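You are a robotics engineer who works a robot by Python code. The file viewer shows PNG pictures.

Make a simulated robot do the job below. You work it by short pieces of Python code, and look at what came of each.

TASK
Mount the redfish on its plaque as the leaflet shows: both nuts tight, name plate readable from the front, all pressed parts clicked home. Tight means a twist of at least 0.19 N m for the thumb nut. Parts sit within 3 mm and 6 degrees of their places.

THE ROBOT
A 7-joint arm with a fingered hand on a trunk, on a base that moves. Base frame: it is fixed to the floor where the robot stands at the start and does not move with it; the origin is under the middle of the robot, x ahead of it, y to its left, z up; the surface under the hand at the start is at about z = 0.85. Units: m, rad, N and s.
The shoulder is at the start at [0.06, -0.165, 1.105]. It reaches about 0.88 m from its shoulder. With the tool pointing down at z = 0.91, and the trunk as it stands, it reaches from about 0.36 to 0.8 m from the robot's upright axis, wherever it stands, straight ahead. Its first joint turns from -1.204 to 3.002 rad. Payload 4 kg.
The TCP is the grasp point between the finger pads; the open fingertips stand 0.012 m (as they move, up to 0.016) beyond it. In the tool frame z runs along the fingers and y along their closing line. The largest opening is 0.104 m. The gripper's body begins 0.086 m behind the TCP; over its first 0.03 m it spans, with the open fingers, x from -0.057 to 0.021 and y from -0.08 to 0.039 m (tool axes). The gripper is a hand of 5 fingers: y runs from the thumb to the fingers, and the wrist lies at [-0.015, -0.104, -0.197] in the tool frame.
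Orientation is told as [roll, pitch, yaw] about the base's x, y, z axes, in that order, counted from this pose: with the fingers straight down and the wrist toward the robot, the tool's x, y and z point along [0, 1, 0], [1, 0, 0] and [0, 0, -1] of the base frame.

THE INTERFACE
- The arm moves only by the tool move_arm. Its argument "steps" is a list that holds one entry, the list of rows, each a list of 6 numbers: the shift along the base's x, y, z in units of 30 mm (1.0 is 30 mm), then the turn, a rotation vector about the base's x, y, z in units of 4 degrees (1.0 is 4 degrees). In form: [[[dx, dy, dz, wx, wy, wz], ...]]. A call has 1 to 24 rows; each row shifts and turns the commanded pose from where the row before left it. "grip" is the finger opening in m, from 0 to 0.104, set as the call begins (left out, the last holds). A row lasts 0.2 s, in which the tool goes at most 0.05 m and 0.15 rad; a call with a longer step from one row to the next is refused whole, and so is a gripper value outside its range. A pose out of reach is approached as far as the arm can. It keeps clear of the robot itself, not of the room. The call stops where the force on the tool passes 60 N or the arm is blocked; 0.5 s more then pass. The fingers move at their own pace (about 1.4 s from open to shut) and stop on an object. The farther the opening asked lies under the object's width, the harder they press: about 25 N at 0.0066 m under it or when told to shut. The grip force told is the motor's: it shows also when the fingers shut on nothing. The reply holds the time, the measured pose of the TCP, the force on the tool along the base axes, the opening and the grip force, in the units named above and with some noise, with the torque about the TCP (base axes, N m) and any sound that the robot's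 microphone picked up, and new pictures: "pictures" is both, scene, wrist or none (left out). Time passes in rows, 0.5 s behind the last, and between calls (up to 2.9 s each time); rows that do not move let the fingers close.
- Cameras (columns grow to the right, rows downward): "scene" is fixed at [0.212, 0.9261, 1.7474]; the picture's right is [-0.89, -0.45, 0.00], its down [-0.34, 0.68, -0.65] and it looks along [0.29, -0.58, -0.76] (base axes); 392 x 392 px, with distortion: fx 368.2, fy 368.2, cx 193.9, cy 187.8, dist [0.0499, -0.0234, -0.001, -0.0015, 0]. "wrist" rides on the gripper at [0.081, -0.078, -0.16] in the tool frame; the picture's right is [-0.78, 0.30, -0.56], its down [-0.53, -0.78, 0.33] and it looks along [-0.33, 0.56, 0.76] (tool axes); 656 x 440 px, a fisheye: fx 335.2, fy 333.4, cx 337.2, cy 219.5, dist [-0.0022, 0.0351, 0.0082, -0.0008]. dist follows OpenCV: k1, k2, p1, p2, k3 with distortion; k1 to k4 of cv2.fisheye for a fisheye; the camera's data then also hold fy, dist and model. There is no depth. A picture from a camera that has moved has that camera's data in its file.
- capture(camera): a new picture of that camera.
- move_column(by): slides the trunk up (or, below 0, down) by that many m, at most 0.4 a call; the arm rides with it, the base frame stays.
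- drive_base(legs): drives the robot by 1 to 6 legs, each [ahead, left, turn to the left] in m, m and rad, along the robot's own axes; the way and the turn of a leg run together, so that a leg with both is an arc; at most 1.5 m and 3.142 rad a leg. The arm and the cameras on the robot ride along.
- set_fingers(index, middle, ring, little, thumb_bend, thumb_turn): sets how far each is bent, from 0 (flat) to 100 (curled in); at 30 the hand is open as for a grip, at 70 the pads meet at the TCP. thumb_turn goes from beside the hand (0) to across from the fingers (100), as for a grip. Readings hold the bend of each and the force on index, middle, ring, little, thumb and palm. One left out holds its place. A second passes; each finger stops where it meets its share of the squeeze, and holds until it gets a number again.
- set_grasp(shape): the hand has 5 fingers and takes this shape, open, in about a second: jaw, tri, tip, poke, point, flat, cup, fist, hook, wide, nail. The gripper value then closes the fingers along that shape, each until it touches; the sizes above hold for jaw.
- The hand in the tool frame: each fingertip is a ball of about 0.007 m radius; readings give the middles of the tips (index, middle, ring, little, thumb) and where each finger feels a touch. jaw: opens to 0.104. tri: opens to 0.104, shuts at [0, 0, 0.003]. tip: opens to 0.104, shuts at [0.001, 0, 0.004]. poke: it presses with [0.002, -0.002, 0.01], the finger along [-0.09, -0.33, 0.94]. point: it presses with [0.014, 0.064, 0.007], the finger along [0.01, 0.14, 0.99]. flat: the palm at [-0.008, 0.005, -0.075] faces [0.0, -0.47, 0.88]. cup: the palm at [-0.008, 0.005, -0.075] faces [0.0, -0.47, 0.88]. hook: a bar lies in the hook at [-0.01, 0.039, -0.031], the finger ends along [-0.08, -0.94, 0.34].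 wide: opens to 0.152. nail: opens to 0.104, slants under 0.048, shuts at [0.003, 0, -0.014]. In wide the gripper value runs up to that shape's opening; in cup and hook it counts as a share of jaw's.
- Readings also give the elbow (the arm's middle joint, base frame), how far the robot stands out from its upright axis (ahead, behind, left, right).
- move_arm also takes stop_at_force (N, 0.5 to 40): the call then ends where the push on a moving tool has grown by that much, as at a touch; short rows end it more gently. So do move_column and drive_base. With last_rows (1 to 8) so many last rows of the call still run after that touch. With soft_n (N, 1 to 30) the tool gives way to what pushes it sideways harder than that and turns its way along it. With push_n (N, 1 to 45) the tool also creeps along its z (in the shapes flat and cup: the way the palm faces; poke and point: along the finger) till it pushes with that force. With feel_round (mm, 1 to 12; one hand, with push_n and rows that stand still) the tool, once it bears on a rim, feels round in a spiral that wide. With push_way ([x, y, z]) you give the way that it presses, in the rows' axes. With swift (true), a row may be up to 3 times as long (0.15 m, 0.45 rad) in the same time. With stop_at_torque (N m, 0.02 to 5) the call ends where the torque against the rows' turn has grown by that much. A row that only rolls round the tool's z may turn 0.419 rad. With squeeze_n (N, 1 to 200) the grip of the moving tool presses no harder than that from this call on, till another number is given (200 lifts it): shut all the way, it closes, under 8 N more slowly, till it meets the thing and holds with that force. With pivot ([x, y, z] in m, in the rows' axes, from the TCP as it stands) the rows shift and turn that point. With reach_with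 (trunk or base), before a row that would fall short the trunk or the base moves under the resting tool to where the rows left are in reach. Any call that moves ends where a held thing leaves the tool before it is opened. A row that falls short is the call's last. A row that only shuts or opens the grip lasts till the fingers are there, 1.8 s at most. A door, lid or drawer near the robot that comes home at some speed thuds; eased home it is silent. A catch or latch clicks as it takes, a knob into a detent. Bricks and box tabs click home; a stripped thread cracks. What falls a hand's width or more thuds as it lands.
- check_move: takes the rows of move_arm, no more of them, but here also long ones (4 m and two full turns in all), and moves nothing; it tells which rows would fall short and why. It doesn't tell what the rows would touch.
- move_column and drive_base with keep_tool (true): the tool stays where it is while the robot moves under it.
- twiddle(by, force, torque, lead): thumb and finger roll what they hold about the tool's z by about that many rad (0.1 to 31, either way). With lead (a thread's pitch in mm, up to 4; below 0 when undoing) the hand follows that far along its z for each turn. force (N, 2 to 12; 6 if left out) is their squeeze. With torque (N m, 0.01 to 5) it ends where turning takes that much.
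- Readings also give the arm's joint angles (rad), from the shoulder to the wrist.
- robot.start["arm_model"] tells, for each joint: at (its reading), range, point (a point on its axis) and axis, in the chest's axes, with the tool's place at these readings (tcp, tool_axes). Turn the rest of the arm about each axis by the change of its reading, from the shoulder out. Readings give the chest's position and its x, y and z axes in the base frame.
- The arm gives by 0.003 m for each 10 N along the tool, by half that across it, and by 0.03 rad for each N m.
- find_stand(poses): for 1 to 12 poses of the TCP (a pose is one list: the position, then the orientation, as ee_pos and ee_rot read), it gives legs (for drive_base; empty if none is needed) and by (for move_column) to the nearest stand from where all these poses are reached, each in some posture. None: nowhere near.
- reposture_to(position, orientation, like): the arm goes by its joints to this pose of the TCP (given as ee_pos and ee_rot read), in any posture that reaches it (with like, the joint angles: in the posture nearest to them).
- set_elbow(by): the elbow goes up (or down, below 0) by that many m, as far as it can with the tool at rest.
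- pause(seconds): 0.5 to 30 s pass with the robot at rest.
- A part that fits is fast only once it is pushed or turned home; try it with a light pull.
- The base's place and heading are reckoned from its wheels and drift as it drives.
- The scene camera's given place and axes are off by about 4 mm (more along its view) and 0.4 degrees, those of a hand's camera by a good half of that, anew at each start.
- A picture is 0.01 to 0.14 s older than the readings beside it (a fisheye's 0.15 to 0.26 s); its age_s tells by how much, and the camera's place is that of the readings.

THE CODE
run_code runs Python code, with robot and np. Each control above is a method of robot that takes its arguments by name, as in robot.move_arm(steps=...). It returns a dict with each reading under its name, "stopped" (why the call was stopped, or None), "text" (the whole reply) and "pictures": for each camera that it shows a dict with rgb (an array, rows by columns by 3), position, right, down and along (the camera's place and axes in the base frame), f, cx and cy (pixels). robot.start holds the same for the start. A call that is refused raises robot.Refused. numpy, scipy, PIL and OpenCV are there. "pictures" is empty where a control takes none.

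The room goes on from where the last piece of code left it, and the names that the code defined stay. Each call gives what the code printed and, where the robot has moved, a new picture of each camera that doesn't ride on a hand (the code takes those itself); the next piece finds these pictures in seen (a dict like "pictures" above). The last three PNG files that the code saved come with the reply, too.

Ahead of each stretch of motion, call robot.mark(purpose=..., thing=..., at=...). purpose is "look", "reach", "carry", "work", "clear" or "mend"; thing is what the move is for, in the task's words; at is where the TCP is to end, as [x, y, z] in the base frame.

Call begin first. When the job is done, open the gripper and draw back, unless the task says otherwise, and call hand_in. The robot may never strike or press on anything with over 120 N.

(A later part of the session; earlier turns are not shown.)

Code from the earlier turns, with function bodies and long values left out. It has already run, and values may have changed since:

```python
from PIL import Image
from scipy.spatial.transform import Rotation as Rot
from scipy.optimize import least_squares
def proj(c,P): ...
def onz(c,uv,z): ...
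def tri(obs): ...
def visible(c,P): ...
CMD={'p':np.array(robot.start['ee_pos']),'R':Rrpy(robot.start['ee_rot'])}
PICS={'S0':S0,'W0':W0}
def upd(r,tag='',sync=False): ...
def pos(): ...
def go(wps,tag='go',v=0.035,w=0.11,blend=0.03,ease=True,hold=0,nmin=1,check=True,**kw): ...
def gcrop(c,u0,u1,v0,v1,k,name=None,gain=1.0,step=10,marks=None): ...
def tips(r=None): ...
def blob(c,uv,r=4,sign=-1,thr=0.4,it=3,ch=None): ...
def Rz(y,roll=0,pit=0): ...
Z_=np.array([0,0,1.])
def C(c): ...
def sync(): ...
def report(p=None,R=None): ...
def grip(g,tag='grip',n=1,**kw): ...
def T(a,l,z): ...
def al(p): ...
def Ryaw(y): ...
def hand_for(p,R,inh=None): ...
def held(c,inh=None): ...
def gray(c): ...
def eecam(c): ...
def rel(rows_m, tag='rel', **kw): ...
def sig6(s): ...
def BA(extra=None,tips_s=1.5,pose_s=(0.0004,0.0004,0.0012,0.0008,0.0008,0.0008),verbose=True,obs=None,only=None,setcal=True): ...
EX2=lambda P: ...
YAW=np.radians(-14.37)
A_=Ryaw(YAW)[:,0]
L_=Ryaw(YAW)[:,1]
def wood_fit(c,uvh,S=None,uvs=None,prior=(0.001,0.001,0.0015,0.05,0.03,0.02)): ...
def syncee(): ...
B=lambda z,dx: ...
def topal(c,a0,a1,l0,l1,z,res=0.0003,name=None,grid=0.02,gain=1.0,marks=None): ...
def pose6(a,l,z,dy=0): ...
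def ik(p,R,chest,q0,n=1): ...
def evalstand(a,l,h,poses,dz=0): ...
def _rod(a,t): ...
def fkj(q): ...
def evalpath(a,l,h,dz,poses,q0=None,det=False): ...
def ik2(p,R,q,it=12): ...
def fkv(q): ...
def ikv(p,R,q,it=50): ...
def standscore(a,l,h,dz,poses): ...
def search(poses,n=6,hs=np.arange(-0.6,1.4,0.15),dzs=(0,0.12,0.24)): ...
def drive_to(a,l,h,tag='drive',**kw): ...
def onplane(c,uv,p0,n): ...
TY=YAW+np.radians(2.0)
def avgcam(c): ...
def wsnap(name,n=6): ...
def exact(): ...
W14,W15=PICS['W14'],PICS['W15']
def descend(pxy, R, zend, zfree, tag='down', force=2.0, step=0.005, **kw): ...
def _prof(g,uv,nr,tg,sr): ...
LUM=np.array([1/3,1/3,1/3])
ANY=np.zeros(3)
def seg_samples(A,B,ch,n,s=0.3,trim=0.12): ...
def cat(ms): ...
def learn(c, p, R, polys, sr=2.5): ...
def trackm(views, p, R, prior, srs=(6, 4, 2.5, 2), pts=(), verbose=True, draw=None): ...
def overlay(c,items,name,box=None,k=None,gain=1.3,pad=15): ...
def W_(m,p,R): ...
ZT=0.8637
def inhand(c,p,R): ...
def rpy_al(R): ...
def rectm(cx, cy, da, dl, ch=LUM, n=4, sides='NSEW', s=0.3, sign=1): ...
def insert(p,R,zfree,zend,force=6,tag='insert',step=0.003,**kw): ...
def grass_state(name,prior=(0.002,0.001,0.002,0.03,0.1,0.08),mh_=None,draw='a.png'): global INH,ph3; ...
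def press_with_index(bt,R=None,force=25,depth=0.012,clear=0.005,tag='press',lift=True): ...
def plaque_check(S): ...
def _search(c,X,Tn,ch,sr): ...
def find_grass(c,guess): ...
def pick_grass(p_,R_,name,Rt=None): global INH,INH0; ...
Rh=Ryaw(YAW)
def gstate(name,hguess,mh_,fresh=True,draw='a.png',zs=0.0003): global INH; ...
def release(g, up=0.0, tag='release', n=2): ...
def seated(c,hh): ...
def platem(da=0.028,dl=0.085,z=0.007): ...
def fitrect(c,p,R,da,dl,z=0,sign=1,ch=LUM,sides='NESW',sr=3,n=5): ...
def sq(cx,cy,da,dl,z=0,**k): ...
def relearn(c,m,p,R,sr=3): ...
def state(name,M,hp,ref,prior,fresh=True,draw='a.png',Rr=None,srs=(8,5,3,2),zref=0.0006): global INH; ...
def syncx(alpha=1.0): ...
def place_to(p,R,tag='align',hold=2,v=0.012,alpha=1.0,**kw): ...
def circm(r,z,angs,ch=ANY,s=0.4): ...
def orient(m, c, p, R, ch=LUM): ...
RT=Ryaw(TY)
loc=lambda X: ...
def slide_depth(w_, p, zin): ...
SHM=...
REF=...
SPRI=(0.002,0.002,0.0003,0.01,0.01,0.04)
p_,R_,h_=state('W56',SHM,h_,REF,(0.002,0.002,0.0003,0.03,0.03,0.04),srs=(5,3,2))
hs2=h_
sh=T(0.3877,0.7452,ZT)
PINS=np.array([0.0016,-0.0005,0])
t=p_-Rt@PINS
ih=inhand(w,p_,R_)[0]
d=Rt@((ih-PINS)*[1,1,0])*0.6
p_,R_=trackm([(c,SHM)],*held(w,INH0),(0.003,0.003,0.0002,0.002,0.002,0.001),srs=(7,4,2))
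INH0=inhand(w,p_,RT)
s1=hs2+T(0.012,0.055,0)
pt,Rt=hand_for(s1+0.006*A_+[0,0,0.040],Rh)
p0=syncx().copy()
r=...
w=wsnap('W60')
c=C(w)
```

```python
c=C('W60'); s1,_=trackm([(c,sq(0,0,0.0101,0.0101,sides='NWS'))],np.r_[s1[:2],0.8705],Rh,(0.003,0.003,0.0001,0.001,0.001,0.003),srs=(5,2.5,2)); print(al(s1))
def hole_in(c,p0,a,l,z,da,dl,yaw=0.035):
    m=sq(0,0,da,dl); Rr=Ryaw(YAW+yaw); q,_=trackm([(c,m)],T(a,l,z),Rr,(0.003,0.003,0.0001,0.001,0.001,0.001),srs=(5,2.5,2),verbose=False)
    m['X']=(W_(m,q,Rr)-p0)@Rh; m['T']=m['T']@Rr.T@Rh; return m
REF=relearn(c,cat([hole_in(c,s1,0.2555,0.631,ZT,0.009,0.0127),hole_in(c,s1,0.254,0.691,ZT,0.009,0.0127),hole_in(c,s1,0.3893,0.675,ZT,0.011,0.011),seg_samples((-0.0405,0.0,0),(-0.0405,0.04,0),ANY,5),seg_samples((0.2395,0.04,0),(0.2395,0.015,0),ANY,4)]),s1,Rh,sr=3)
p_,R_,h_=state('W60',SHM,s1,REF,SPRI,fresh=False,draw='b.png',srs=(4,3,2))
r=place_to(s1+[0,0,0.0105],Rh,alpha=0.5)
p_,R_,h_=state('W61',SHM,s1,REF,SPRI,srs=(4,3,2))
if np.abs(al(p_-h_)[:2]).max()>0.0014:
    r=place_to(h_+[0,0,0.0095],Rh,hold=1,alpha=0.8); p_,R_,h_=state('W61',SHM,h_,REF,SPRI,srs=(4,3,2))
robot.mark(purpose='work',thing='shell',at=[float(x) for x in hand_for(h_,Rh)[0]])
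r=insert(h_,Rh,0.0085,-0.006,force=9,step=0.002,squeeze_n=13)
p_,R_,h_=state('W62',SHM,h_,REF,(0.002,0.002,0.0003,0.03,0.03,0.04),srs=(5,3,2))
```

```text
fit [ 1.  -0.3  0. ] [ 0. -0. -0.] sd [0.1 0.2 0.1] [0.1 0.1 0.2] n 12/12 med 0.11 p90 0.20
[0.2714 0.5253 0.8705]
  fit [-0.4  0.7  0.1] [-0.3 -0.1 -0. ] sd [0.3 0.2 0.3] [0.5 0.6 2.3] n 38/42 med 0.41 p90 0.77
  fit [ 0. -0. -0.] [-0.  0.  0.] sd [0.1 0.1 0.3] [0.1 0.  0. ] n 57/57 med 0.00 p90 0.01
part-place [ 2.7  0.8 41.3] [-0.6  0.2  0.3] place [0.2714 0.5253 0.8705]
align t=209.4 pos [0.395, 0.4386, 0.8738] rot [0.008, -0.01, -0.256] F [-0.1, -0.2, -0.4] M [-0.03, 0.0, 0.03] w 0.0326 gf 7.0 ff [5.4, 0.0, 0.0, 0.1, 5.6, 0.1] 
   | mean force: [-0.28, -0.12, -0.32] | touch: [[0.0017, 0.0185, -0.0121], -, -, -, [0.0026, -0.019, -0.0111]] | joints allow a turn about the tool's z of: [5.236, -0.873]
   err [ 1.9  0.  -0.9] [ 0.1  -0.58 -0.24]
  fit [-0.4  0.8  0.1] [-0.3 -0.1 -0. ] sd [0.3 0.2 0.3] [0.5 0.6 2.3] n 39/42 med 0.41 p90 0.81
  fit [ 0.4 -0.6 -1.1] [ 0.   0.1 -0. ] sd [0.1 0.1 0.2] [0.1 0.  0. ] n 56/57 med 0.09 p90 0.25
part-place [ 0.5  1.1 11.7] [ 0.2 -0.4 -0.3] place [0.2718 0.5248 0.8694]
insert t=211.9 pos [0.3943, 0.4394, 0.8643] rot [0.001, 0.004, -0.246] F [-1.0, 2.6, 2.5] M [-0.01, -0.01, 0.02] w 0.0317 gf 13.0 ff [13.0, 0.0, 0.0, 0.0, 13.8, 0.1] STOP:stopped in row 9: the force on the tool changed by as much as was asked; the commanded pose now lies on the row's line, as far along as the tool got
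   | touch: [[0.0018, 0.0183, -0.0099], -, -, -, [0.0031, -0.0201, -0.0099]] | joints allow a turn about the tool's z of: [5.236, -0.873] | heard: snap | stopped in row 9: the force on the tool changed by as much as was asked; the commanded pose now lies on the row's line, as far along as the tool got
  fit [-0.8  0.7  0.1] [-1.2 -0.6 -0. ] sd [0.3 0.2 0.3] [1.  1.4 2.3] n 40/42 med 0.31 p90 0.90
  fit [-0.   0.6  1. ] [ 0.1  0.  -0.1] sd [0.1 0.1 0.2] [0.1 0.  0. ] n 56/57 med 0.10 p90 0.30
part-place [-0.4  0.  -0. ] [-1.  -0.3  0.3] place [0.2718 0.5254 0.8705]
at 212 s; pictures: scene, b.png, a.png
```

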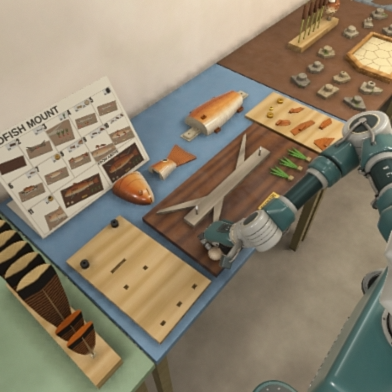

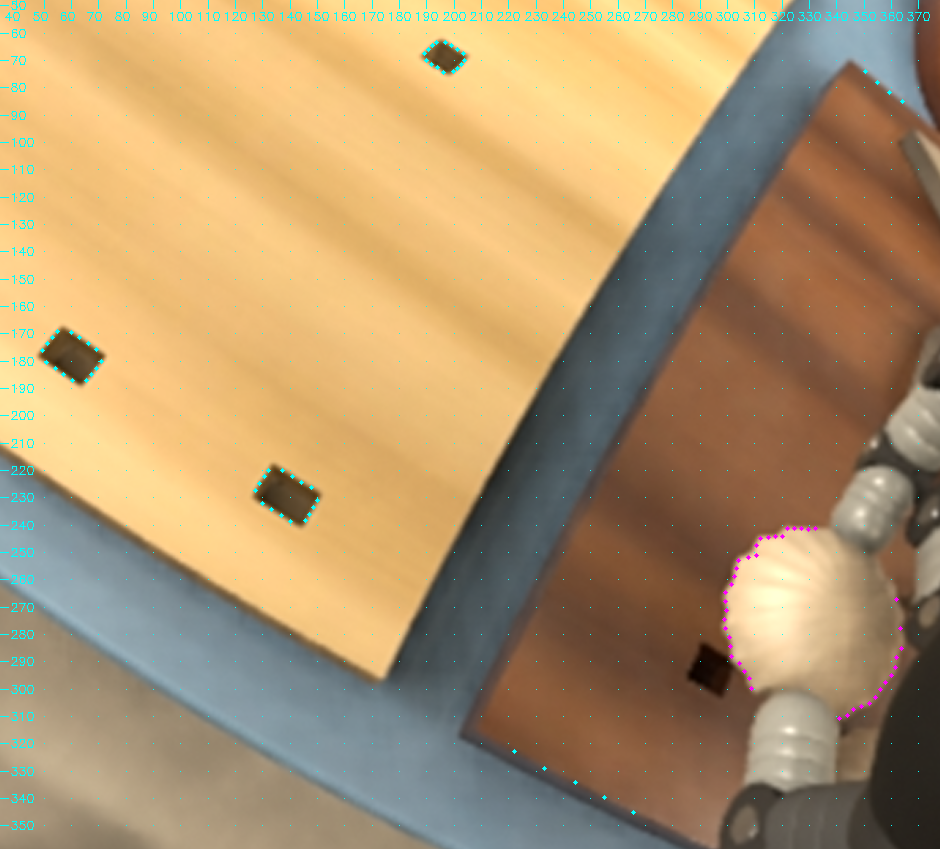

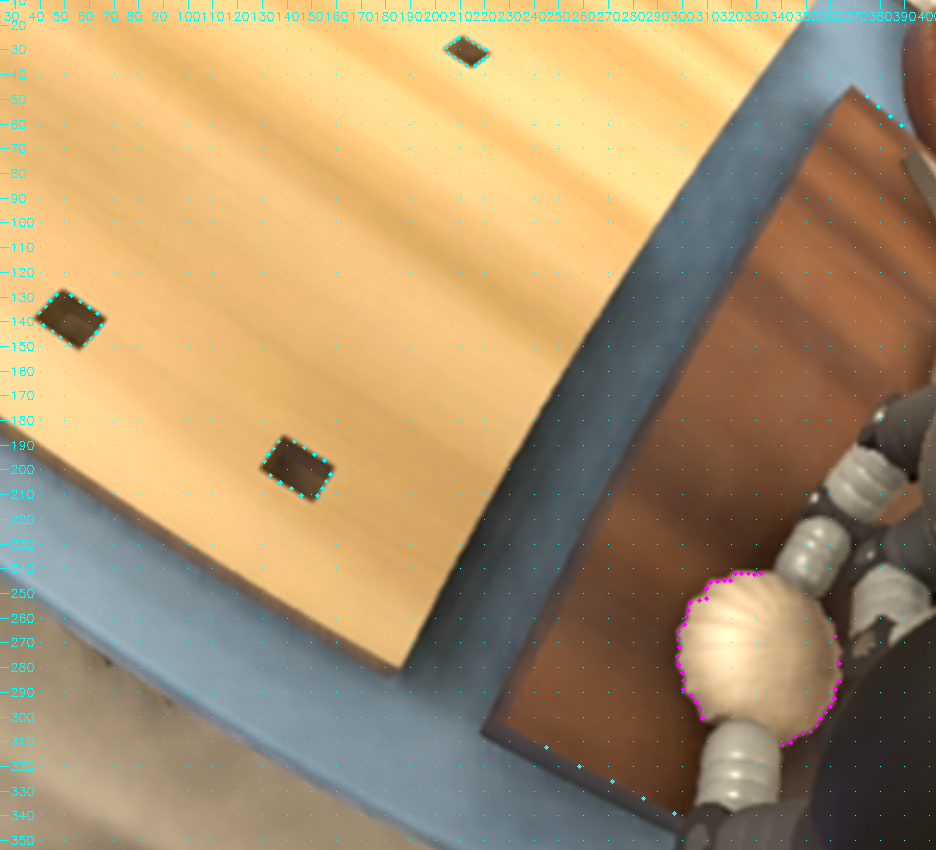

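```python
robot.mark(purpose='clear',thing='shell',at=[0.394,0.439,0.91])
r=release(0.047,up=0.003,n=3); p0=syncx().copy()
r=go([(p0+[0,0,0.03],None),(p0+[0,0,0.06]+0.02*A_+0.02*L_,None)],v=0.028,blend=0.01,tag='lift')
r=upd(robot.set_grasp(shape='tri'),'tri'); print(r['fingertips'])
X,e=tri([(C('W39'),blob(PICS['W39'],(278.5,169.5),6)),(C('W14'),blob(W14,(285,104.5),3))]); print('sp2',al(X),e); sp2=onz(C('W39'),blob(PICS['W39'],(278.5,169.5),6),0.8775); print(al(sp2))
robot.mark(purpose='reach',thing='spacer',at=[float(sp2[0]),float(sp2[1]),0.876])
Rt=Rz(YAW+np.radians(25))
r=go([(sp2+[0,0,0.06]-0.03*A_-0.03*L_,Rt),(sp2+[0,0,0.036],Rt)],v=0.038,blend=0.02,hold=3,grip=0.036); report(); print(r['fingertips'],r['joint angles'])
w=wsnap('W63'); c=C(w); gcrop(w,200,420,170,400,4,'a.png',marks=proj(c,np.vstack([tips(),sp2])),gain=1.3);
```

```text
release t=212.9 pos [0.3932, 0.4372, 0.8644] rot [-0.001, 0.004, -0.248] F [0.1, 0.9, -0.2] M [-0.01, -0.03, -0.02] w 0.0472 gf 0.0 ff [0.0, 0.1, 0.1, 0.0, 0.0, 0.1] 
   | joints allow a turn about the tool's z of: [5.236, -0.873]
lift t=214.2 pos [0.4188, 0.4514, 0.9237] rot [-0.001, 0.004, -0.248] F [0.8, -0.2, 0.2] M [-0.01, -0.02, -0.04] w 0.048 gf 0.1 ff [0.1, 0.0, 0.1, 0.1, 0.0, 0.0] 
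   | joints allow a turn about the tool's z of: [5.236, -0.873]
   err [ 1.2  0.  -1.4] [-0.09  0.13 -0.04]
tri t=215.1 pos [0.4188, 0.4514, 0.9235] rot [-0.001, 0.004, -0.246] F [0.1, -0.1, 0.2] M [-0.01, -0.01, -0.03] w 0.0964 gf 0.1 ff [0.1, 0.0, 0.1, 0.0, 0.1, 0.0] 
[[0.0072, 0.0568, 0.0032], [-0.0094, 0.0537, 0.0048], [-0.0247, -0.0064, -0.0548], [-0.0366, -0.0083, -0.0626], [0.0005, -0.0577, 0.0017]]
sp2 [0.5248 0.7742 0.8673] [array([-0.7, -2.4]), array([0.7, 1.2])]
[0.5155 0.7738 0.8775]
go t=217.8 pos [0.6912, 0.6214, 0.9139] rot [0.005, 0.002, 0.186] F [0.2, 0.3, -0.6] M [0.0, -0.01, -0.01] w 0.0359 gf 0.1 ff [0.0, 0.1, 0.1, 0.0, 0.0, 0.0] 
   | mean force: [0.65, -0.11, 0.0] | joints allow a turn about the tool's z of: [1.222, -0.175]
   err [-0.2 -0.3  0.4] [0.26 0.17 0.03]
   exact [0.691  0.6213 0.9142] err [-0.4 -0.4  0.7] [0.26 0.06 0.01]
[[0.0097, 0.0256, 0.0041], [-0.0086, 0.0253, 0.0046], [-0.0247, -0.0064, -0.0548], [-0.0366, -0.0083, -0.0626], [0.0004, -0.0251, 0.0029]] [1.492, 0.143, -1.794, 1.089, -1.963, 0.794, -2.396]
at 218 s; pictures: scene, a.png
```

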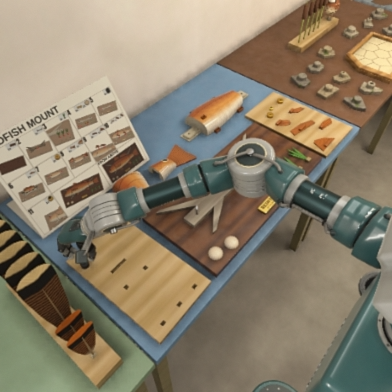

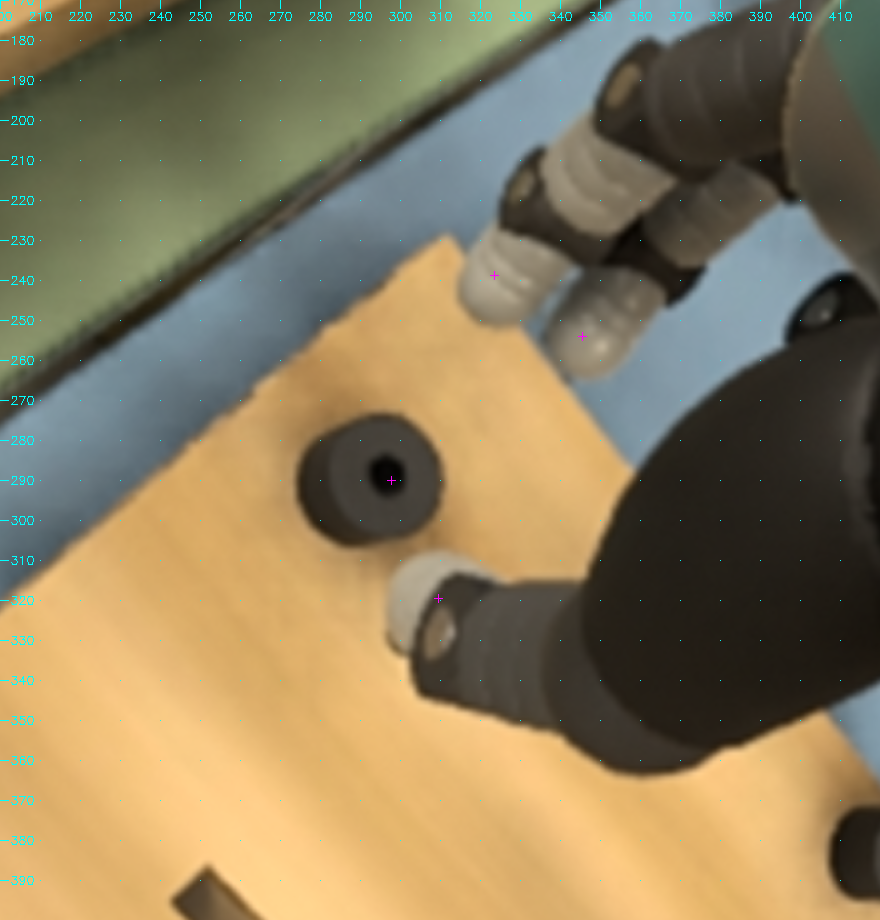

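```python
def fitcyl(c,p0,z0,h,r,rh,angs_top,angs_bot,verbose=True,ch=LUM):
    x=np.array([p0[0],p0[1],h,r])
    for sr in (4,2.5,2):
        parts=[(circm(x[3],x[2],angs_top),'t'),(circm(x[3],0,angs_bot),'b'),(circm(rh,x[2],range(0,360,30)),'h')]
        E=[(m,k)+_search(c,m['X']+[x[0],x[1],z0],m['T'],m['ch'],sr if k!='h' else min(sr,2.5))[:3] for m,k in parts if len(m['X'])]
        def f(y):
            o=[]
            for m,k,e,nr,ok in E:
                u=m['X'][:,:2]/np.linalg.norm(m['X'][:,:2],axis=1)[:,None]; X=np.c_[u*(y[4] if k=='h' else y[3])+y[:2],np.full(len(u),z0+(0 if k=='b' else y[2]))]
                o.append(((proj(c,X)-e)*nr).sum(1)[ok])
            return np.concatenate(o)
        s=least_squares(f,np.r_[x,rh],x_scale=1e-3,loss='soft_l1',f_scale=0.4); x=s.x[:4]; rh=s.x[4]
    if verbose: print('cyl',al(np.r_[x[:2],z0]),'h %.4f r %.4f rh %.4f med %.2f'%(x[2],x[3],rh,np.median(np.abs(s.fun))))
    return np.r_[x[:2],z0],x[2],x[3],rh
def camaz(c,p): d=np.array(c['position'])-p; return np.degrees(np.arctan2(d[1],d[0]))
p0=onz(c,blob(w,(296.5,288.7),7,thr=0.5),ZT+0.014); az=camaz(c,p0)
sp,hS,rS,rhS=fitcyl(c,p0,ZT,0.014,0.010,0.0035,az+np.arange(100,261,12),az+np.arange(-75,76,12))
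PINT=np.array([0.0004,0.0012,0]); t=sp-Rt@PINT; syncx(0.6)
r=descend(t,Rt,0.8775,0.890,step=0.003,force=2.5)
w=wsnap('W64'); c=C(w); az=camaz(c,sp)
SPM=cat([circm(rhS,hS,range(0,360,24),s=0.25),circm(rS,hS,az+np.r_[np.arange(-110,-89,10),np.arange(150,200,12)]),circm(rS,0,az+np.arange(-70,0,10))])
p_,R_=trackm([(c,SPM)],sp,np.eye(3),(0.003,0.003,0.0002,0.002,0.002,0.001),srs=(3,2.5,2)); print(inhand(w,p_,R_)[0]*1e3)
overlay(c,[W_(SPM,p_,R_),tips()[[0,1,4]]],'a.png',box=(270,390,220,350),gain=1.8);
```

```text
cyl [0.5156 0.7749 0.8637] h 0.0135 r 0.0109 rh 0.0034 med 0.10
down t=221.0 pos [0.6913, 0.6216, 0.8775] rot [-0.003, 0.001, 0.184] F [0.6, -0.1, -1.1] M [0.03, -0.01, 0.0] w 0.0359 gf 0.3 ff [0.1, 0.1, 0.0, 0.0, 0.0, 0.0] 
   | joints allow a turn about the tool's z of: [1.222, -0.175]
  fit [-0.1 -1.7  0. ] [0. 0. 0.] sd [0.1 0.1 0.2] [0.1 0.1 0.1] n 30/30 med 0.15 p90 0.32
[-0.3463  1.1527 13.9198]
at 221 s; pictures: scene, a.png
```

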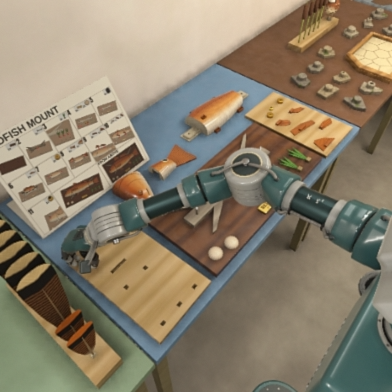

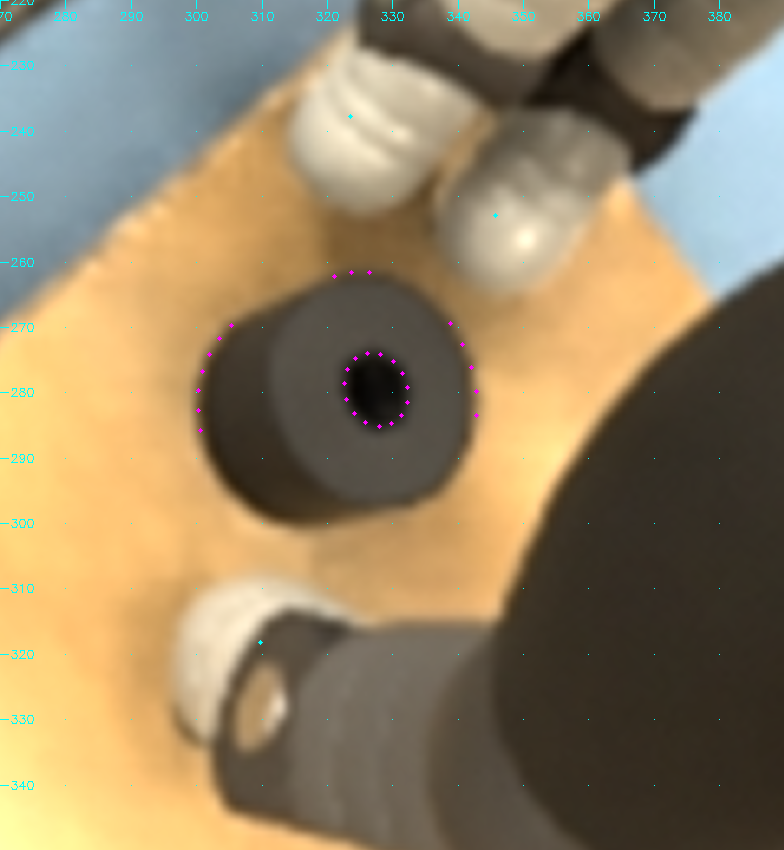

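```python
INH0=inhand(w,p_,R_); INH=INH0
r=grip(0.0,squeeze_n=11,n=3)
stL=T(0.3915,0.4635,0.9215); robot.mark(purpose='carry',thing='spacer',at=[float(stL[0]),float(stL[1]),0.897])
Rt=Rz(YAW+np.radians(10)); p0=syncx().copy(); t=stL-Rt@INH0[0]*[1,1,1]+[0,0,0.028]+0.004*A_
r=go([(p0+[0,0,0.03],None),(T(0.47,0.68,0.965),None),(t+[0,0,0.006]+0.03*L_,Rt),(t,Rt)],v=0.036,blend=0.02,hold=3); report(); print(r['fingertips'])
w=wsnap('W65'); c=C(w); gcrop(w,220,400,200,380,5,'a.png',marks=proj(c,[stL,stL-[0,0,0.038]]),gain=1.5);
```

```text
grip t=223.1 pos [0.6911, 0.6223, 0.8771] rot [-0.003, 0.001, 0.186] F [0.1, 0.2, 1.3] M [-0.02, -0.04, -0.01] w 0.0138 gf 11.2 ff [4.4, 5.0, 0.0, 0.1, 9.2, 0.1] 
   | mean force: [-0.09, -0.06, 0.19] | touch: [[0.0052, 0.0109, 0.0038], [-0.0069, 0.0095, 0.0035], -, -, [0.0, -0.0073, 0.0025]] | joints allow a turn about the tool's z of: [1.222, -0.175]
go t=226.5 pos [0.4973, 0.3523, 0.9659] rot [0.006, 0.0, -0.081] F [0.8, -0.2, 0.2] M [0.03, -0.02, -0.02] w 0.0143 gf 10.7 ff [5.9, 5.7, 0.0, 0.0, 9.7, 0.1] 
   | mean force: [0.22, -0.18, -0.04] | touch: [[0.0059, 0.0111, 0.0035], [-0.006, 0.0095, 0.0039], -, -, [-0.0001, -0.0084, 0.0028]] | joints allow a turn about the tool's z of: [5.585, -0.349]
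   err [0.3 1.  2.5] [ 0.34 -0.03 -0.27]
   exact [0.4966 0.352  0.966 ] err [-0.5  0.7  2.6] [ 0.28  0.1  -0.25]
[[0.0092, 0.014, 0.0038], [-0.0091, 0.0132, 0.0032], [-0.0246, -0.0038, -0.0657], [-0.0371, -0.0061, -0.0703], [-0.0002, -0.0137, 0.0032]]
at 227 s; pictures: scene, a.png
```

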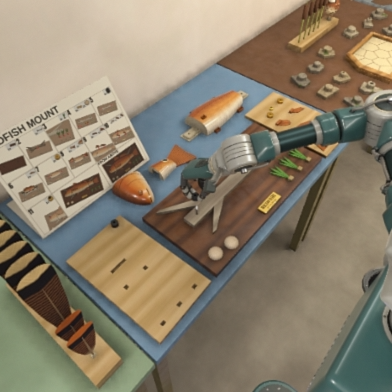

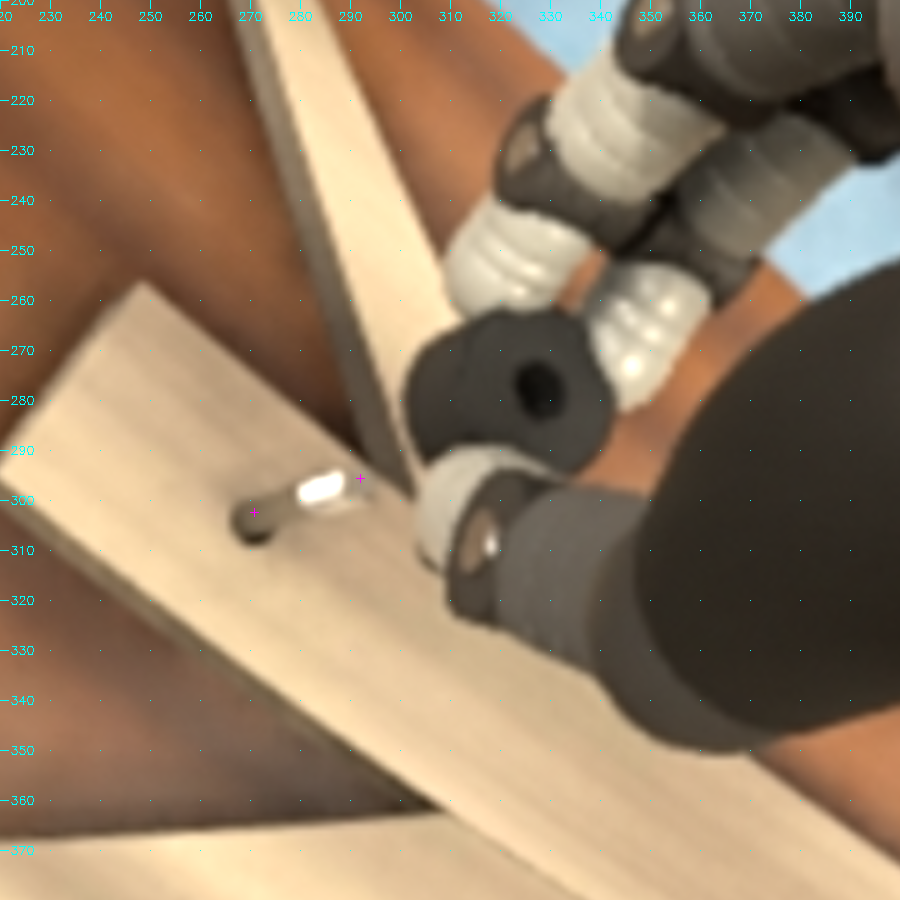

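```python
w=wsnap('W65',24); c=C(w)
def stretch(c,u0,u1,v0,v1,k,lo=None,hi=None,marks=None,step=5):
    c2=dict(c); a=c['rgb'][v0:v1,u0:u1]; lo=np.percentile(a,2,axis=(0,1)) if lo is None else lo; hi=np.percentile(a,96,axis=(0,1)) if hi is None else hi
    c2['rgb']=(c['rgb']-lo)/(hi-lo)*255; return gcrop(c2,u0,u1,v0,v1,k,step=step,marks=marks)
Image.fromarray(np.hstack([stretch(w,260,302,285,315,18),stretch(PICS['W54'],360,402,130,160,18)])).save('a.png')
```

```text
at 227 s; pictures: a.png
```

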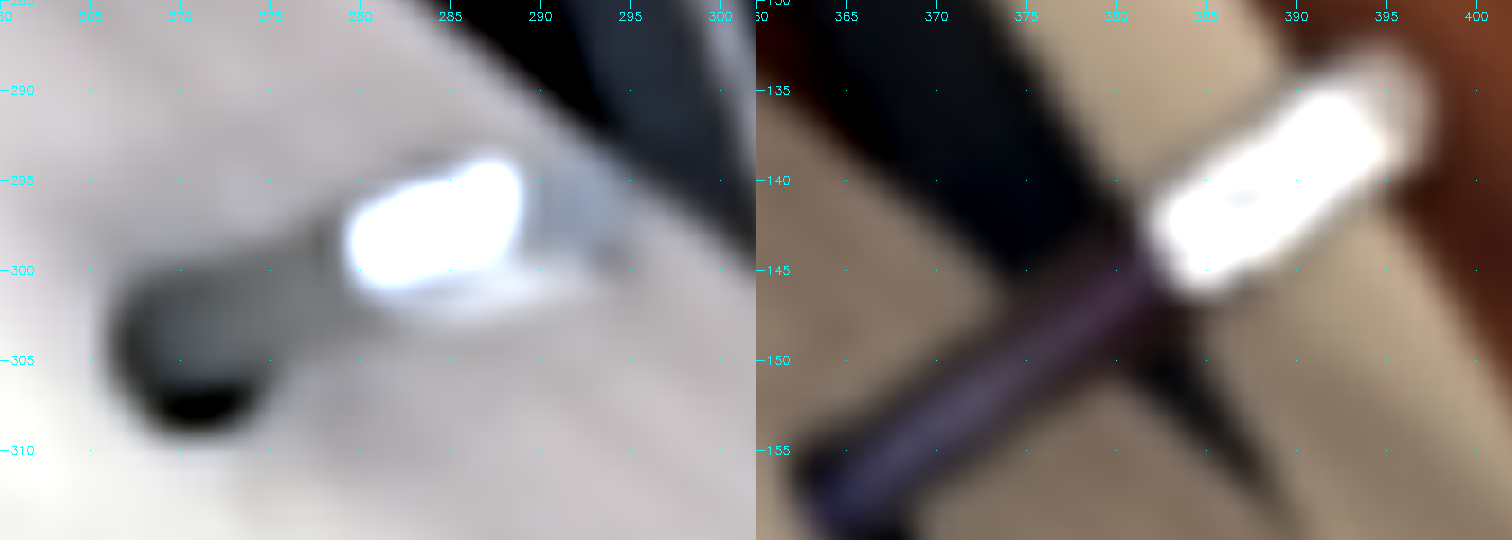

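```python
ZW=0.883; ZS=0.9218
f_=onz(c,(270.6,303.6),ZW); t_=onz(c,(292,296.8),ZS); print(al(f_),al(t_))
stL=np.r_[(f_[:2]+t_[:2])/2,ZS]
def woodref(c,st,side=1):
    z=ZW-ZS
    if side>0: ms=[seg_samples((0.0201,0.035,z),(0.0201,0.012,z),ANY,5),seg_samples((-0.0201,0.035,z),(-0.0201,-0.04,z),ANY,8),seg_samples((-0.017,0.037,z),(0.017,0.037,z),ANY,6)]
    else: ms=[seg_samples((0.0201,0.06,z),(0.0201,0.012,z),ANY,3),seg_samples((-0.0201,0.12,z),(-0.0201,0.0,z),ANY,10),seg_samples((0.0201,0.12,z),(0.0201,0.2,z),ANY,6)]
    hm=circm(0.0035,z,camaz(c,st)-np.degrees(YAW)+np.arange(-90,91,22.5),s=0.3)
    return relearn(c,cat(ms+[hm]),st,Rh,sr=2.5)
REF=woodref(c,stL)
Rin=INH0[1]; SPM=cat([circm(rhS,hS,range(0,360,24),s=0.25),circm(rS,0,az+np.arange(-70,-10,10))])
CPRI=(0.002,0.002,0.0003,0.02,0.02,0.001)
p_,R_,h_=state('W65',SPM,stL,REF,CPRI,fresh=False,draw='b.png',srs=(4,3,2))
def upright(R): return Rot.from_rotvec(np.cross(R[:,2],Z_)).as_matrix()@R
r=place_to(h_+[0,0,0.004],upright(R_),alpha=0.5)
p_,R_,h_=state('W66',SPM,h_,REF,CPRI,srs=(4,3,2))
```

```text
[0.3907 0.463  0.883 ] [0.3906 0.4632 0.9218]
  fit [0.8 0.4 0.1] [ 0.4  0.4 -0. ] sd [0.3 0.2 0.3] [0.7 1.  0.1] n 21/21 med 0.11 p90 0.21
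  fit [ 0. -0.  0.] [ 0. -0.  0.] sd [0.2 0.2 0.5] [0.1 0.1 0.1] n 28/28 med 0.00 p90 0.09
part-place [ 5.   1.4 30.3] [ 0.8  0.6 -0.7] place [0.3906 0.463  0.9218]
align t=227.8 pos [0.4914, 0.3522, 0.9392] rot [-0.012, -0.007, -0.082] F [-0.3, -0.8, -0.9] M [0.0, -0.04, 0.0] w 0.0143 gf 11.3 ff [5.9, 5.7, 0.1, 0.0, 9.6, 0.1] 
   | mean force: [-0.23, 0.68, -0.34] | touch: [[0.0059, 0.0111, 0.004], [-0.006, 0.0099, 0.0041], -, -, [0.0002, -0.0083, 0.0031]] | joints allow a turn about the tool's z of: [5.585, -0.349]
   err [ 0.1  0.1 -0.4] [-0.08 -0.07 -0.08]
  fit [0.9 0.5 0.1] [ 1.2 -0.3 -0. ] sd [0.3 0.2 0.3] [0.9 1.  0.1] n 21/21 med 0.27 p90 0.59
  fit [ 0.7  0.1 -0.1] [-0.  0.  0.] sd [0.2 0.2 0.5] [0.1 0.1 0.1] n 26/28 med 0.20 p90 0.40
part-place [-1.2  0.5  3.4] [ 0.8 -0.7 -0.7] place [0.3914 0.4632 0.9217]
at 228 s; pictures: scene, b.png, a.png
```

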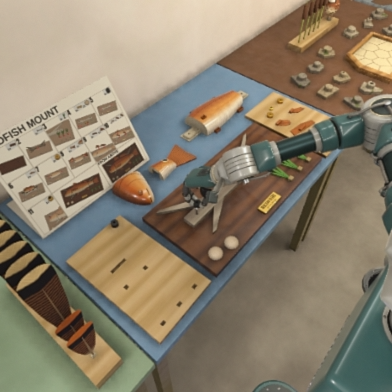

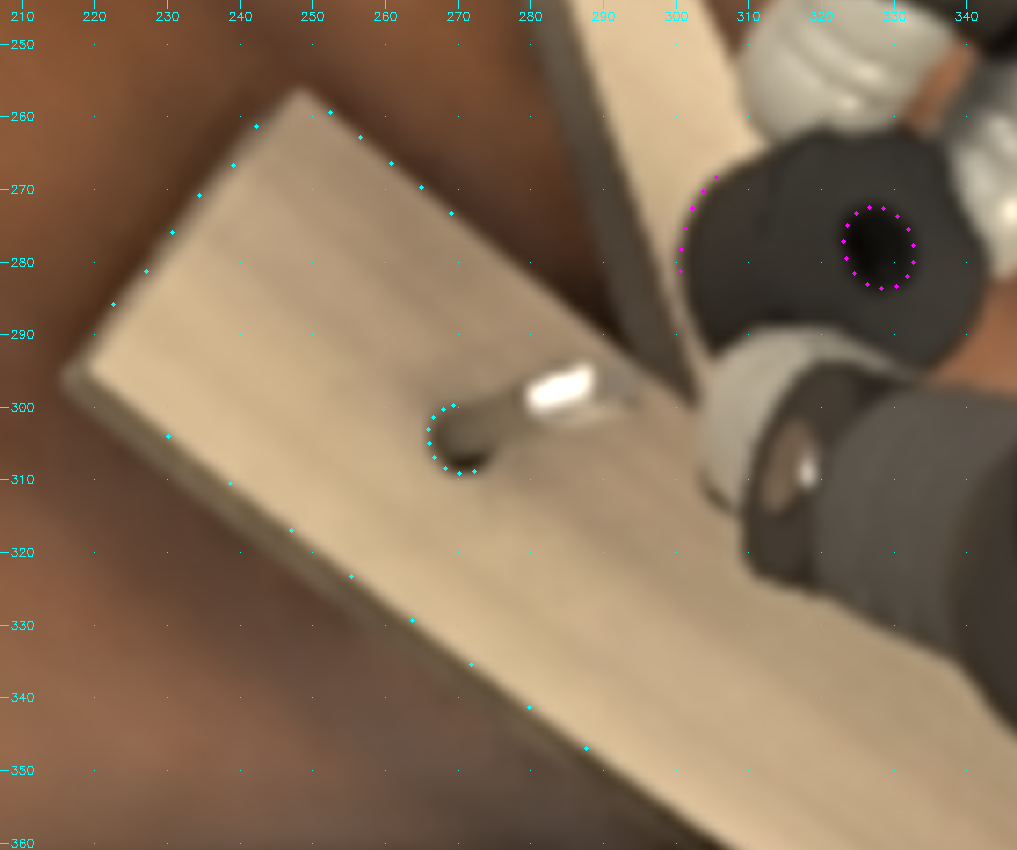

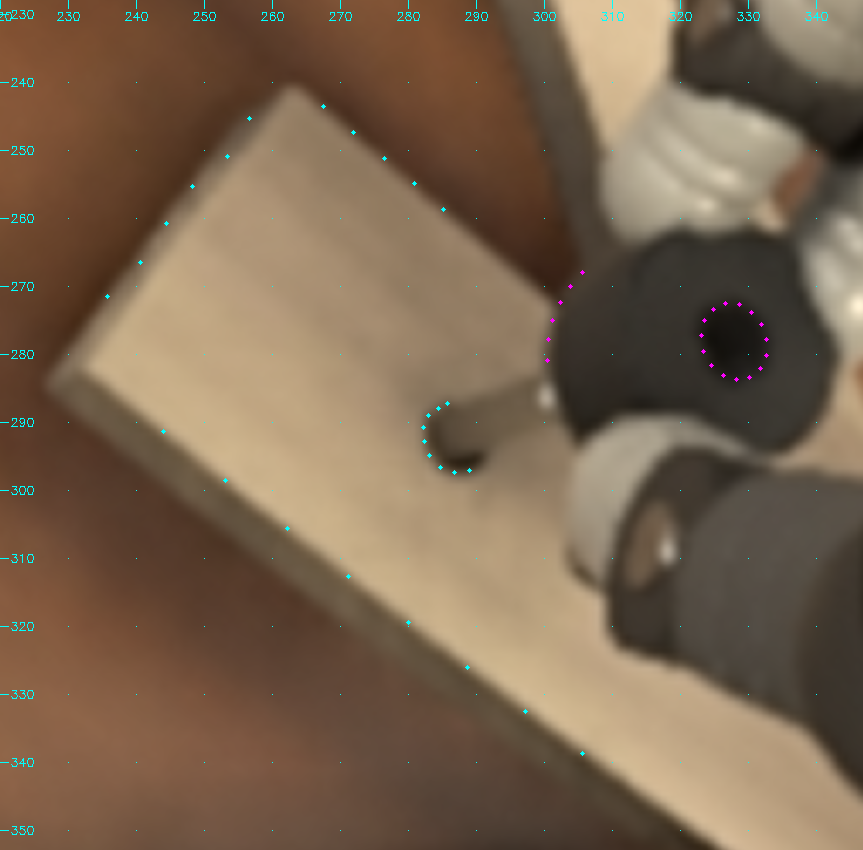

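```python
def slide_on(h_,R,depth,force=4,zfree=0.002,**kw):
    pt,Rt_=hand_for(h_,R); syncx(); p0=CMD['p'].copy(); w=Rot.from_matrix(Rt_@CMD['R'].T).as_rotvec(); d=pt+[0,0,zfree]-p0
    rows=[np.r_[d,w]]+[(0,0,0)]+[(0,0,-0.002)]*3; rest=depth+zfree-0.006; n=int(np.ceil(rest/0.005)); rows+=[(0,0,-rest/n)]*n
    return rel(rows,tag='slide',stop_at_force=force,**kw)
r=slide_on(h_,upright(R_),0.042)
p_,R_,h_=state('W67',SPM,h_,REF,(0.002,0.002,0.0003,0.03,0.03,0.001),srs=(4,3,2))
```

```text
slide t=230.1 pos [0.4926, 0.3498, 0.9217] rot [-0.026, 0.004, -0.079] F [-0.8, -0.7, 0.3] M [0.01, 0.0, -0.02] w 0.0141 gf 11.2 ff [6.2, 5.9, 0.0, 0.1, 9.8, 0.0] STOP:stopped in row 9: the force on the tool changed by as much as was asked; the commanded pose now lies on the row's line, as far along as the tool got
   | touch: [[0.0058, 0.0115, 0.0026], [-0.0054, 0.0093, 0.0039], -, -, [0.0008, -0.0091, 0.0032]] | joints allow a turn about the tool's z of: [5.585, -0.349] | stopped in row 9: the force on the tool changed by as much as was asked; the commanded pose now lies on the row's line, as far along as the tool got
  fit [ 0.2  0.5 -0. ] [ 3.   0.4 -0. ] sd [0.4 0.2 0.3] [1.  1.4 0.1] n 18/21 med 0.40 p90 1.26
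  fit [ 0.9 -1.1 -0.1] [-0.  0.  0.] sd [0.2 0.2 0.5] [0.1 0.1 0.1] n 27/28 med 0.21 p90 1.01
part-place [ -0.9  -0.4 -13.7] [ 1.6  0.3 -0.8] place [0.3923 0.462  0.9216]
at 230 s; pictures: scene, a.png
```

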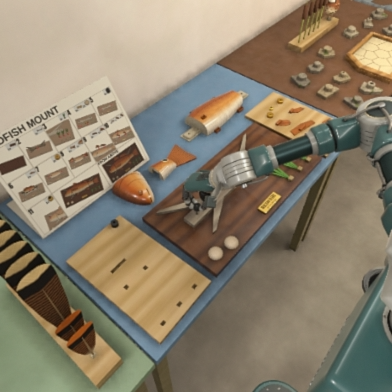

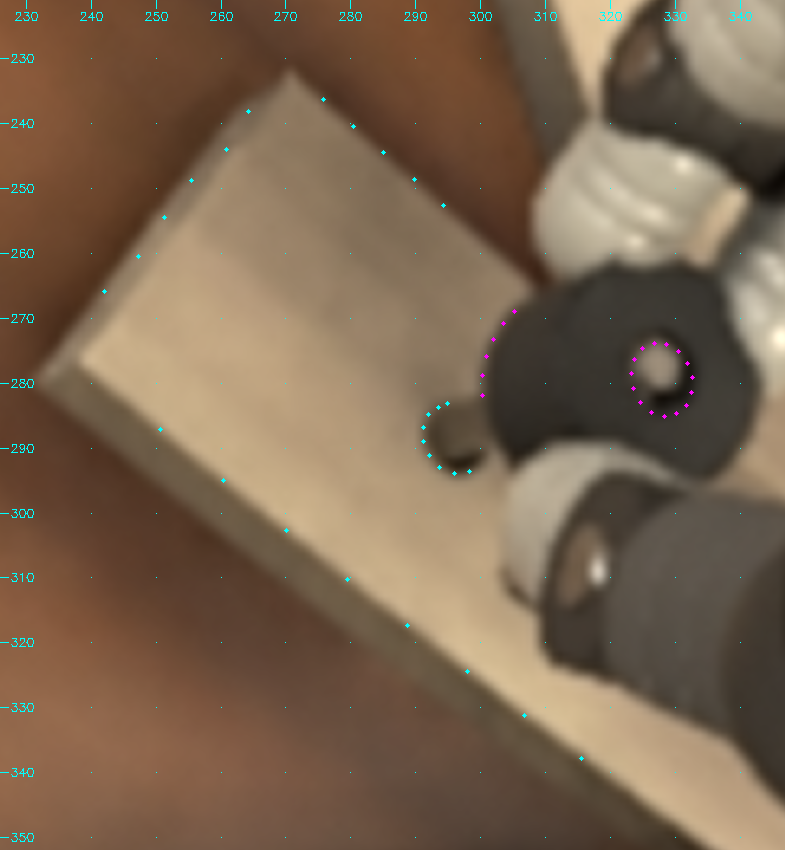

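```python
w_=Rot.from_matrix(Rz(YAW+np.radians(10))@exact()[1].T).as_rotvec(); w_[2]=0
r=rel([np.r_[0,0,-0.004,w_/2]]*2+[(0,0,-0.005)]*3+[(0,0,-0.003)]*2,tag='slide',stop_at_force=9)
r=release(0.036,up=0.0,n=3)
w=wsnap('W68'); c=C(w); h_,_=trackm([(c,{k:v[:19] for k,v in REF.items()})],h_,Rh,(0.002,0.002,0.0006,0.001,0.001,0.001),srs=(4,2.5,2))
q=np.r_[h_[:2],h_[2]-ZS+ZW]; overlay(c,[W_(circm(rS,0,range(0,360,20)),q,np.eye(3)),W_(circm(rS,hS,range(0,360,20)),q,np.eye(3)),h_],'a.png',box=(260,390,220,350),gain=1.8);
```

```text
slide t=231.9 pos [0.4924, 0.3525, 0.8958] rot [-0.003, -0.003, -0.079] F [-0.3, -0.1, 5.6] M [-0.03, -0.05, 0.01] w 0.0146 gf 11.1 ff [6.3, 6.7, 0.0, 0.0, 10.5, 0.1] 
   | touch: [[0.005, 0.0122, 0.0034], [-0.0063, 0.0092, 0.0049], -, -, [-0.0004, -0.0092, 0.0036]] | joints allow a turn about the tool's z of: [5.585, -0.349]
release t=234.7 pos [0.4922, 0.3519, 0.8967] rot [-0.002, -0.001, -0.079] F [-0.7, -0.5, 0.0] M [-0.02, -0.02, -0.03] w 0.0366 gf 0.0 ff [0.0, 0.1, 0.0, 0.0, 0.0, 0.1] 
   | mean force: [0.02, -0.07, 0.14] | joints allow a turn about the tool's z of: [5.585, -0.349]
  fit [-1.   1.2 -0.2] [-0.  0.  0.] sd [0.3 0.2 0.5] [0.1 0.1 0.1] n 14/19 med 0.10 p90 0.51
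at 235 s; pictures: scene, a.png
```

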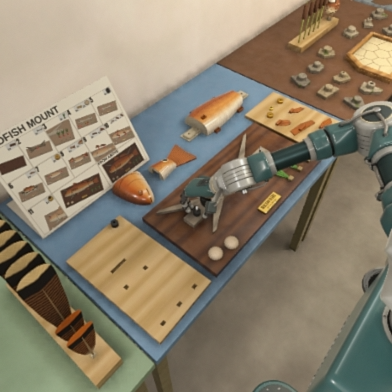

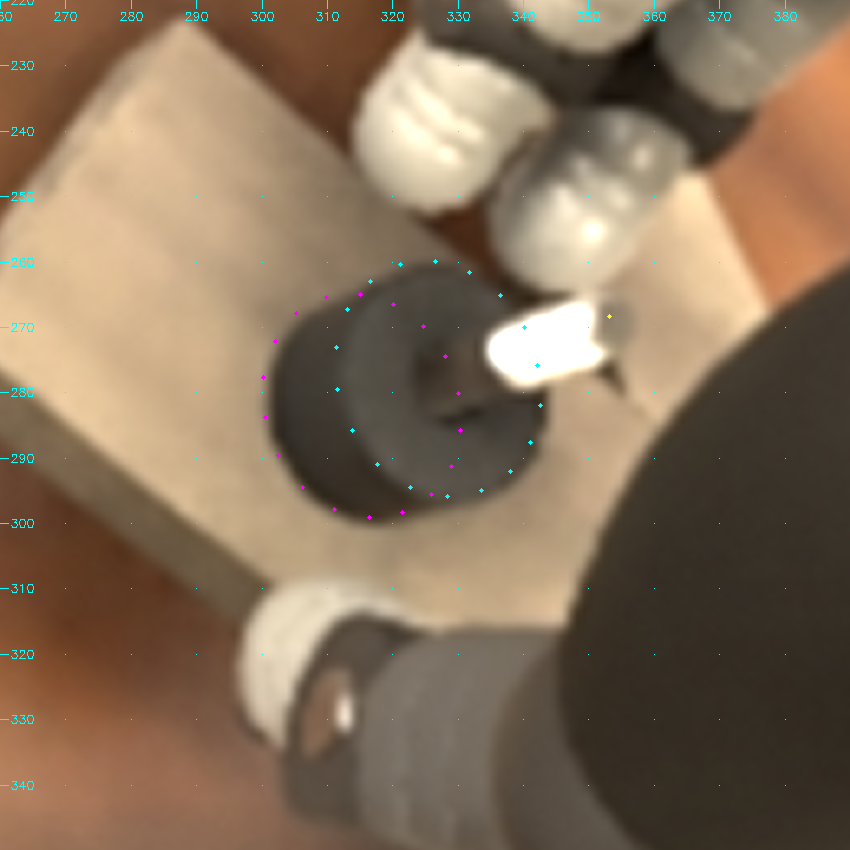

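```python
stL=h_; robot.mark(purpose='clear',thing='spacer',at=[0.492,0.352,0.945])
sp1=T(0.553,0.6385,ZT); Rt=Rz(YAW+np.radians(8)); p0=syncx().copy(); t=sp1-Rt@PINT
robot.mark(purpose='reach',thing='spacer',at=[float(t[0]),float(t[1]),0.8775])
r=go([(p0+[0,0,0.052],None),(T(0.52,0.61,0.945),Rt),(np.r_[t[:2],0.912],Rt)],v=0.034,blend=0.012,hold=3); report()
w=wsnap('W69'); c=C(w); g_=proj(c,sp1+[0,0,hS]); p0=onz(c,blob(w,g_,9,thr=0.6),ZT+hS); az=camaz(c,p0)
sp,_,_,_=fitcyl(c,p0,ZT,hS,rS,rhS,az+np.arange(100,261,12),az+np.arange(-75,76,12))
overlay(c,[W_(circm(rS,0,range(0,360,20)),sp,np.eye(3)),W_(circm(rS,hS,range(0,360,20)),sp,np.eye(3))],'a.png',box=(240,400,200,360),gain=1.5);
```

```text
go t=237.7 pos [0.6937, 0.4812, 0.9092] rot [0.003, 0.009, -0.107] F [0.1, 0.9, 0.1] M [0.0, 0.01, 0.0] w 0.0366 gf 0.0 ff [0.0, 0.0, 0.0, 0.0, 0.1, 0.1] 
   | mean force: [0.01, 0.13, -0.14] | joints allow a turn about the tool's z of: [1.222, -0.349]
   err [ 0.8  0.2 -2.8] [0.23 0.49 0.24]
   exact [0.6928 0.4809 0.9092] err [-0.1 -0.2 -2.8] [0.37 0.44 0.2 ]
cyl [0.5553 0.637  0.8637] h 0.0135 r 0.0109 rh 0.0034 med 0.09
at 238 s; pictures: scene, a.png
```

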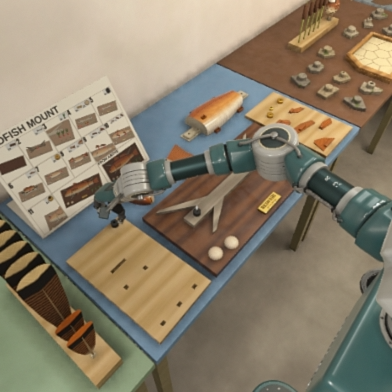

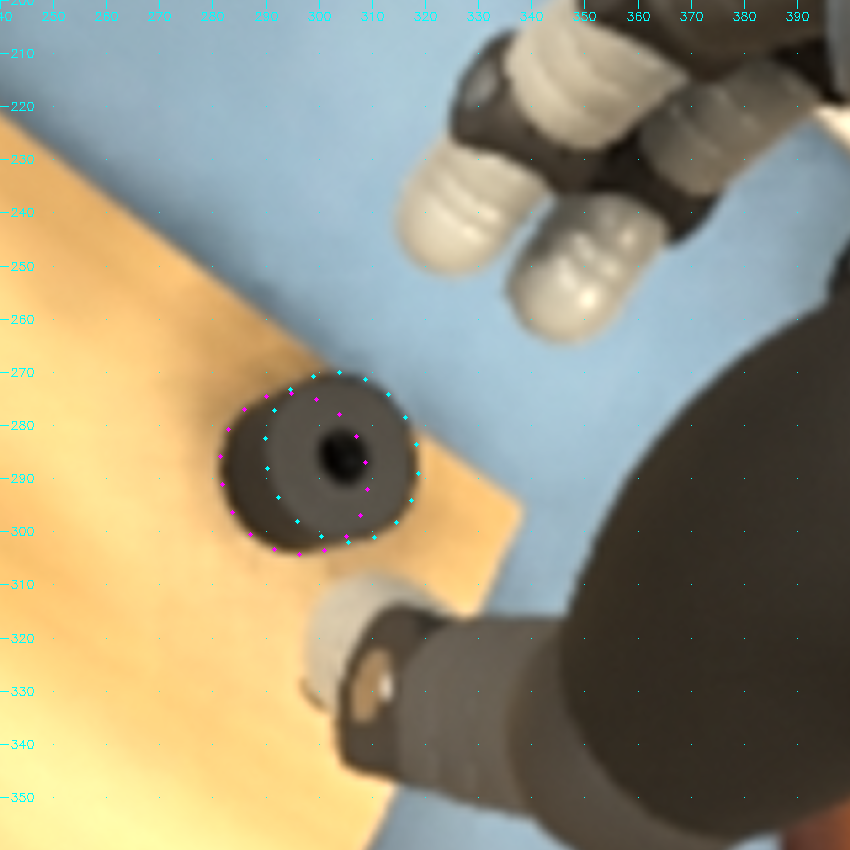

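```python
t=sp-Rt@PINT; syncx(0.6)
r=descend(t,Rt,0.8775,0.890,step=0.004,force=2.5)
w=wsnap('W70'); c=C(w); az=camaz(c,sp)
SPM=cat([circm(rhS,hS,range(0,360,24),s=0.25),circm(rS,0,az+np.arange(-70,-10,10))])
p_,R_=trackm([(c,SPM)],sp,np.eye(3),(0.003,0.003,0.0002,0.002,0.002,0.001),srs=(4,2.5,2)); INH0=inhand(w,p_,R_); INH=INH0; print(INH0[0]*1e3)
assert np.abs(INH0[0]-PINT)[:2].max()<0.003
r=grip(0.0,squeeze_n=11,n=3)
stR=stL-0.321*L_; robot.mark(purpose='carry',thing='spacer',at=[float(stR[0]),float(stR[1]),0.897])
Rt=Rz(YAW-np.radians(25)); p0=syncx().copy(); t=stR-Rt@INH0[0]+[0,0,0.028]+0.003*A_
r=go([(p0+[0,0,0.04],None),(T(0.49,0.56,0.965),None),(t+[0,0,0.006]+0.04*L_,Rt),(t,Rt)],v=0.04,blend=0.02,hold=3); report()
w=wsnap('W71',20); c=C(w); gcrop(w,160,400,160,380,4,'b.png',marks=proj(c,[stR,stR-[0,0,0.0388]]),gain=1.5)
u=proj(c,stR-[0,0,0.02]).round().astype(int); Image.fromarray(stretch(w,u[0]-24,u[0]+24,u[1]-18,u[1]+18,18)).save('a.png')
```

```text
down t=240.3 pos [0.696, 0.4794, 0.8761] rot [-0.003, -0.007, -0.116] F [0.3, -0.4, 0.0] M [-0.03, -0.01, 0.01] w 0.0369 gf 0.1 ff [0.0, 0.1, 0.0, 0.0, 0.1, 0.0] STOP:stopped in row 9: the force on the tool changed by as much as was asked; the commanded pose now lies on the row's line, as far along as the tool got
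   | joints allow a turn about the tool's z of: [1.222, -0.349] | stopped in row 9: the force on the tool changed by as much as was asked; the commanded pose now lies on the row's line, as far along as the tool got
  fit [-0.7 -1.   0. ] [ 0. -0. -0.] sd [0.1 0.1 0.2] [0.1 0.1 0.1] n 21/21 med 0.22 p90 0.30
[-1.0265  0.1748 12.8583]
grip t=242.2 pos [0.696, 0.4796, 0.8761] rot [-0.003, -0.007, -0.116] F [-0.4, -0.4, -0.1] M [0.03, -0.01, -0.03] w 0.015 gf 8.2 ff [1.9, 4.9, 0.1, 0.0, 5.8, 0.0] 
   | mean force: [0.09, 0.1, 0.17] | touch: [[0.0061, 0.007, 0.0034], [-0.0078, 0.0099, 0.0037], -, -, [0.0002, -0.0092, 0.003]] | joints allow a turn about the tool's z of: [1.222, -0.349]
go t=246.2 pos [0.4184, 0.0405, 0.9623] rot [-0.001, 0.006, -0.683] F [-0.5, 0.8, 0.1] M [0.02, -0.02, -0.03] w 0.0118 gf 10.9 ff [1.1, 8.5, 0.1, 0.0, 9.1, 0.0] 
   | mean force: [-0.2, -0.21, -0.27] | touch: [[0.0053, 0.0061, 0.0027], [-0.0078, 0.0102, 0.0036], -, -, [-0.0012, -0.009, 0.0031]] | joints allow a turn about the tool's z of: [2.094, -0.175]
   err [ 0.6 -0.3  0.1] [0.17 0.3  0.24]
   exact [0.4184 0.0406 0.9631] err [ 0.6 -0.2  0.9] [0.23 0.23 0.31]
at 246 s; pictures: scene, b.png, a.png
```

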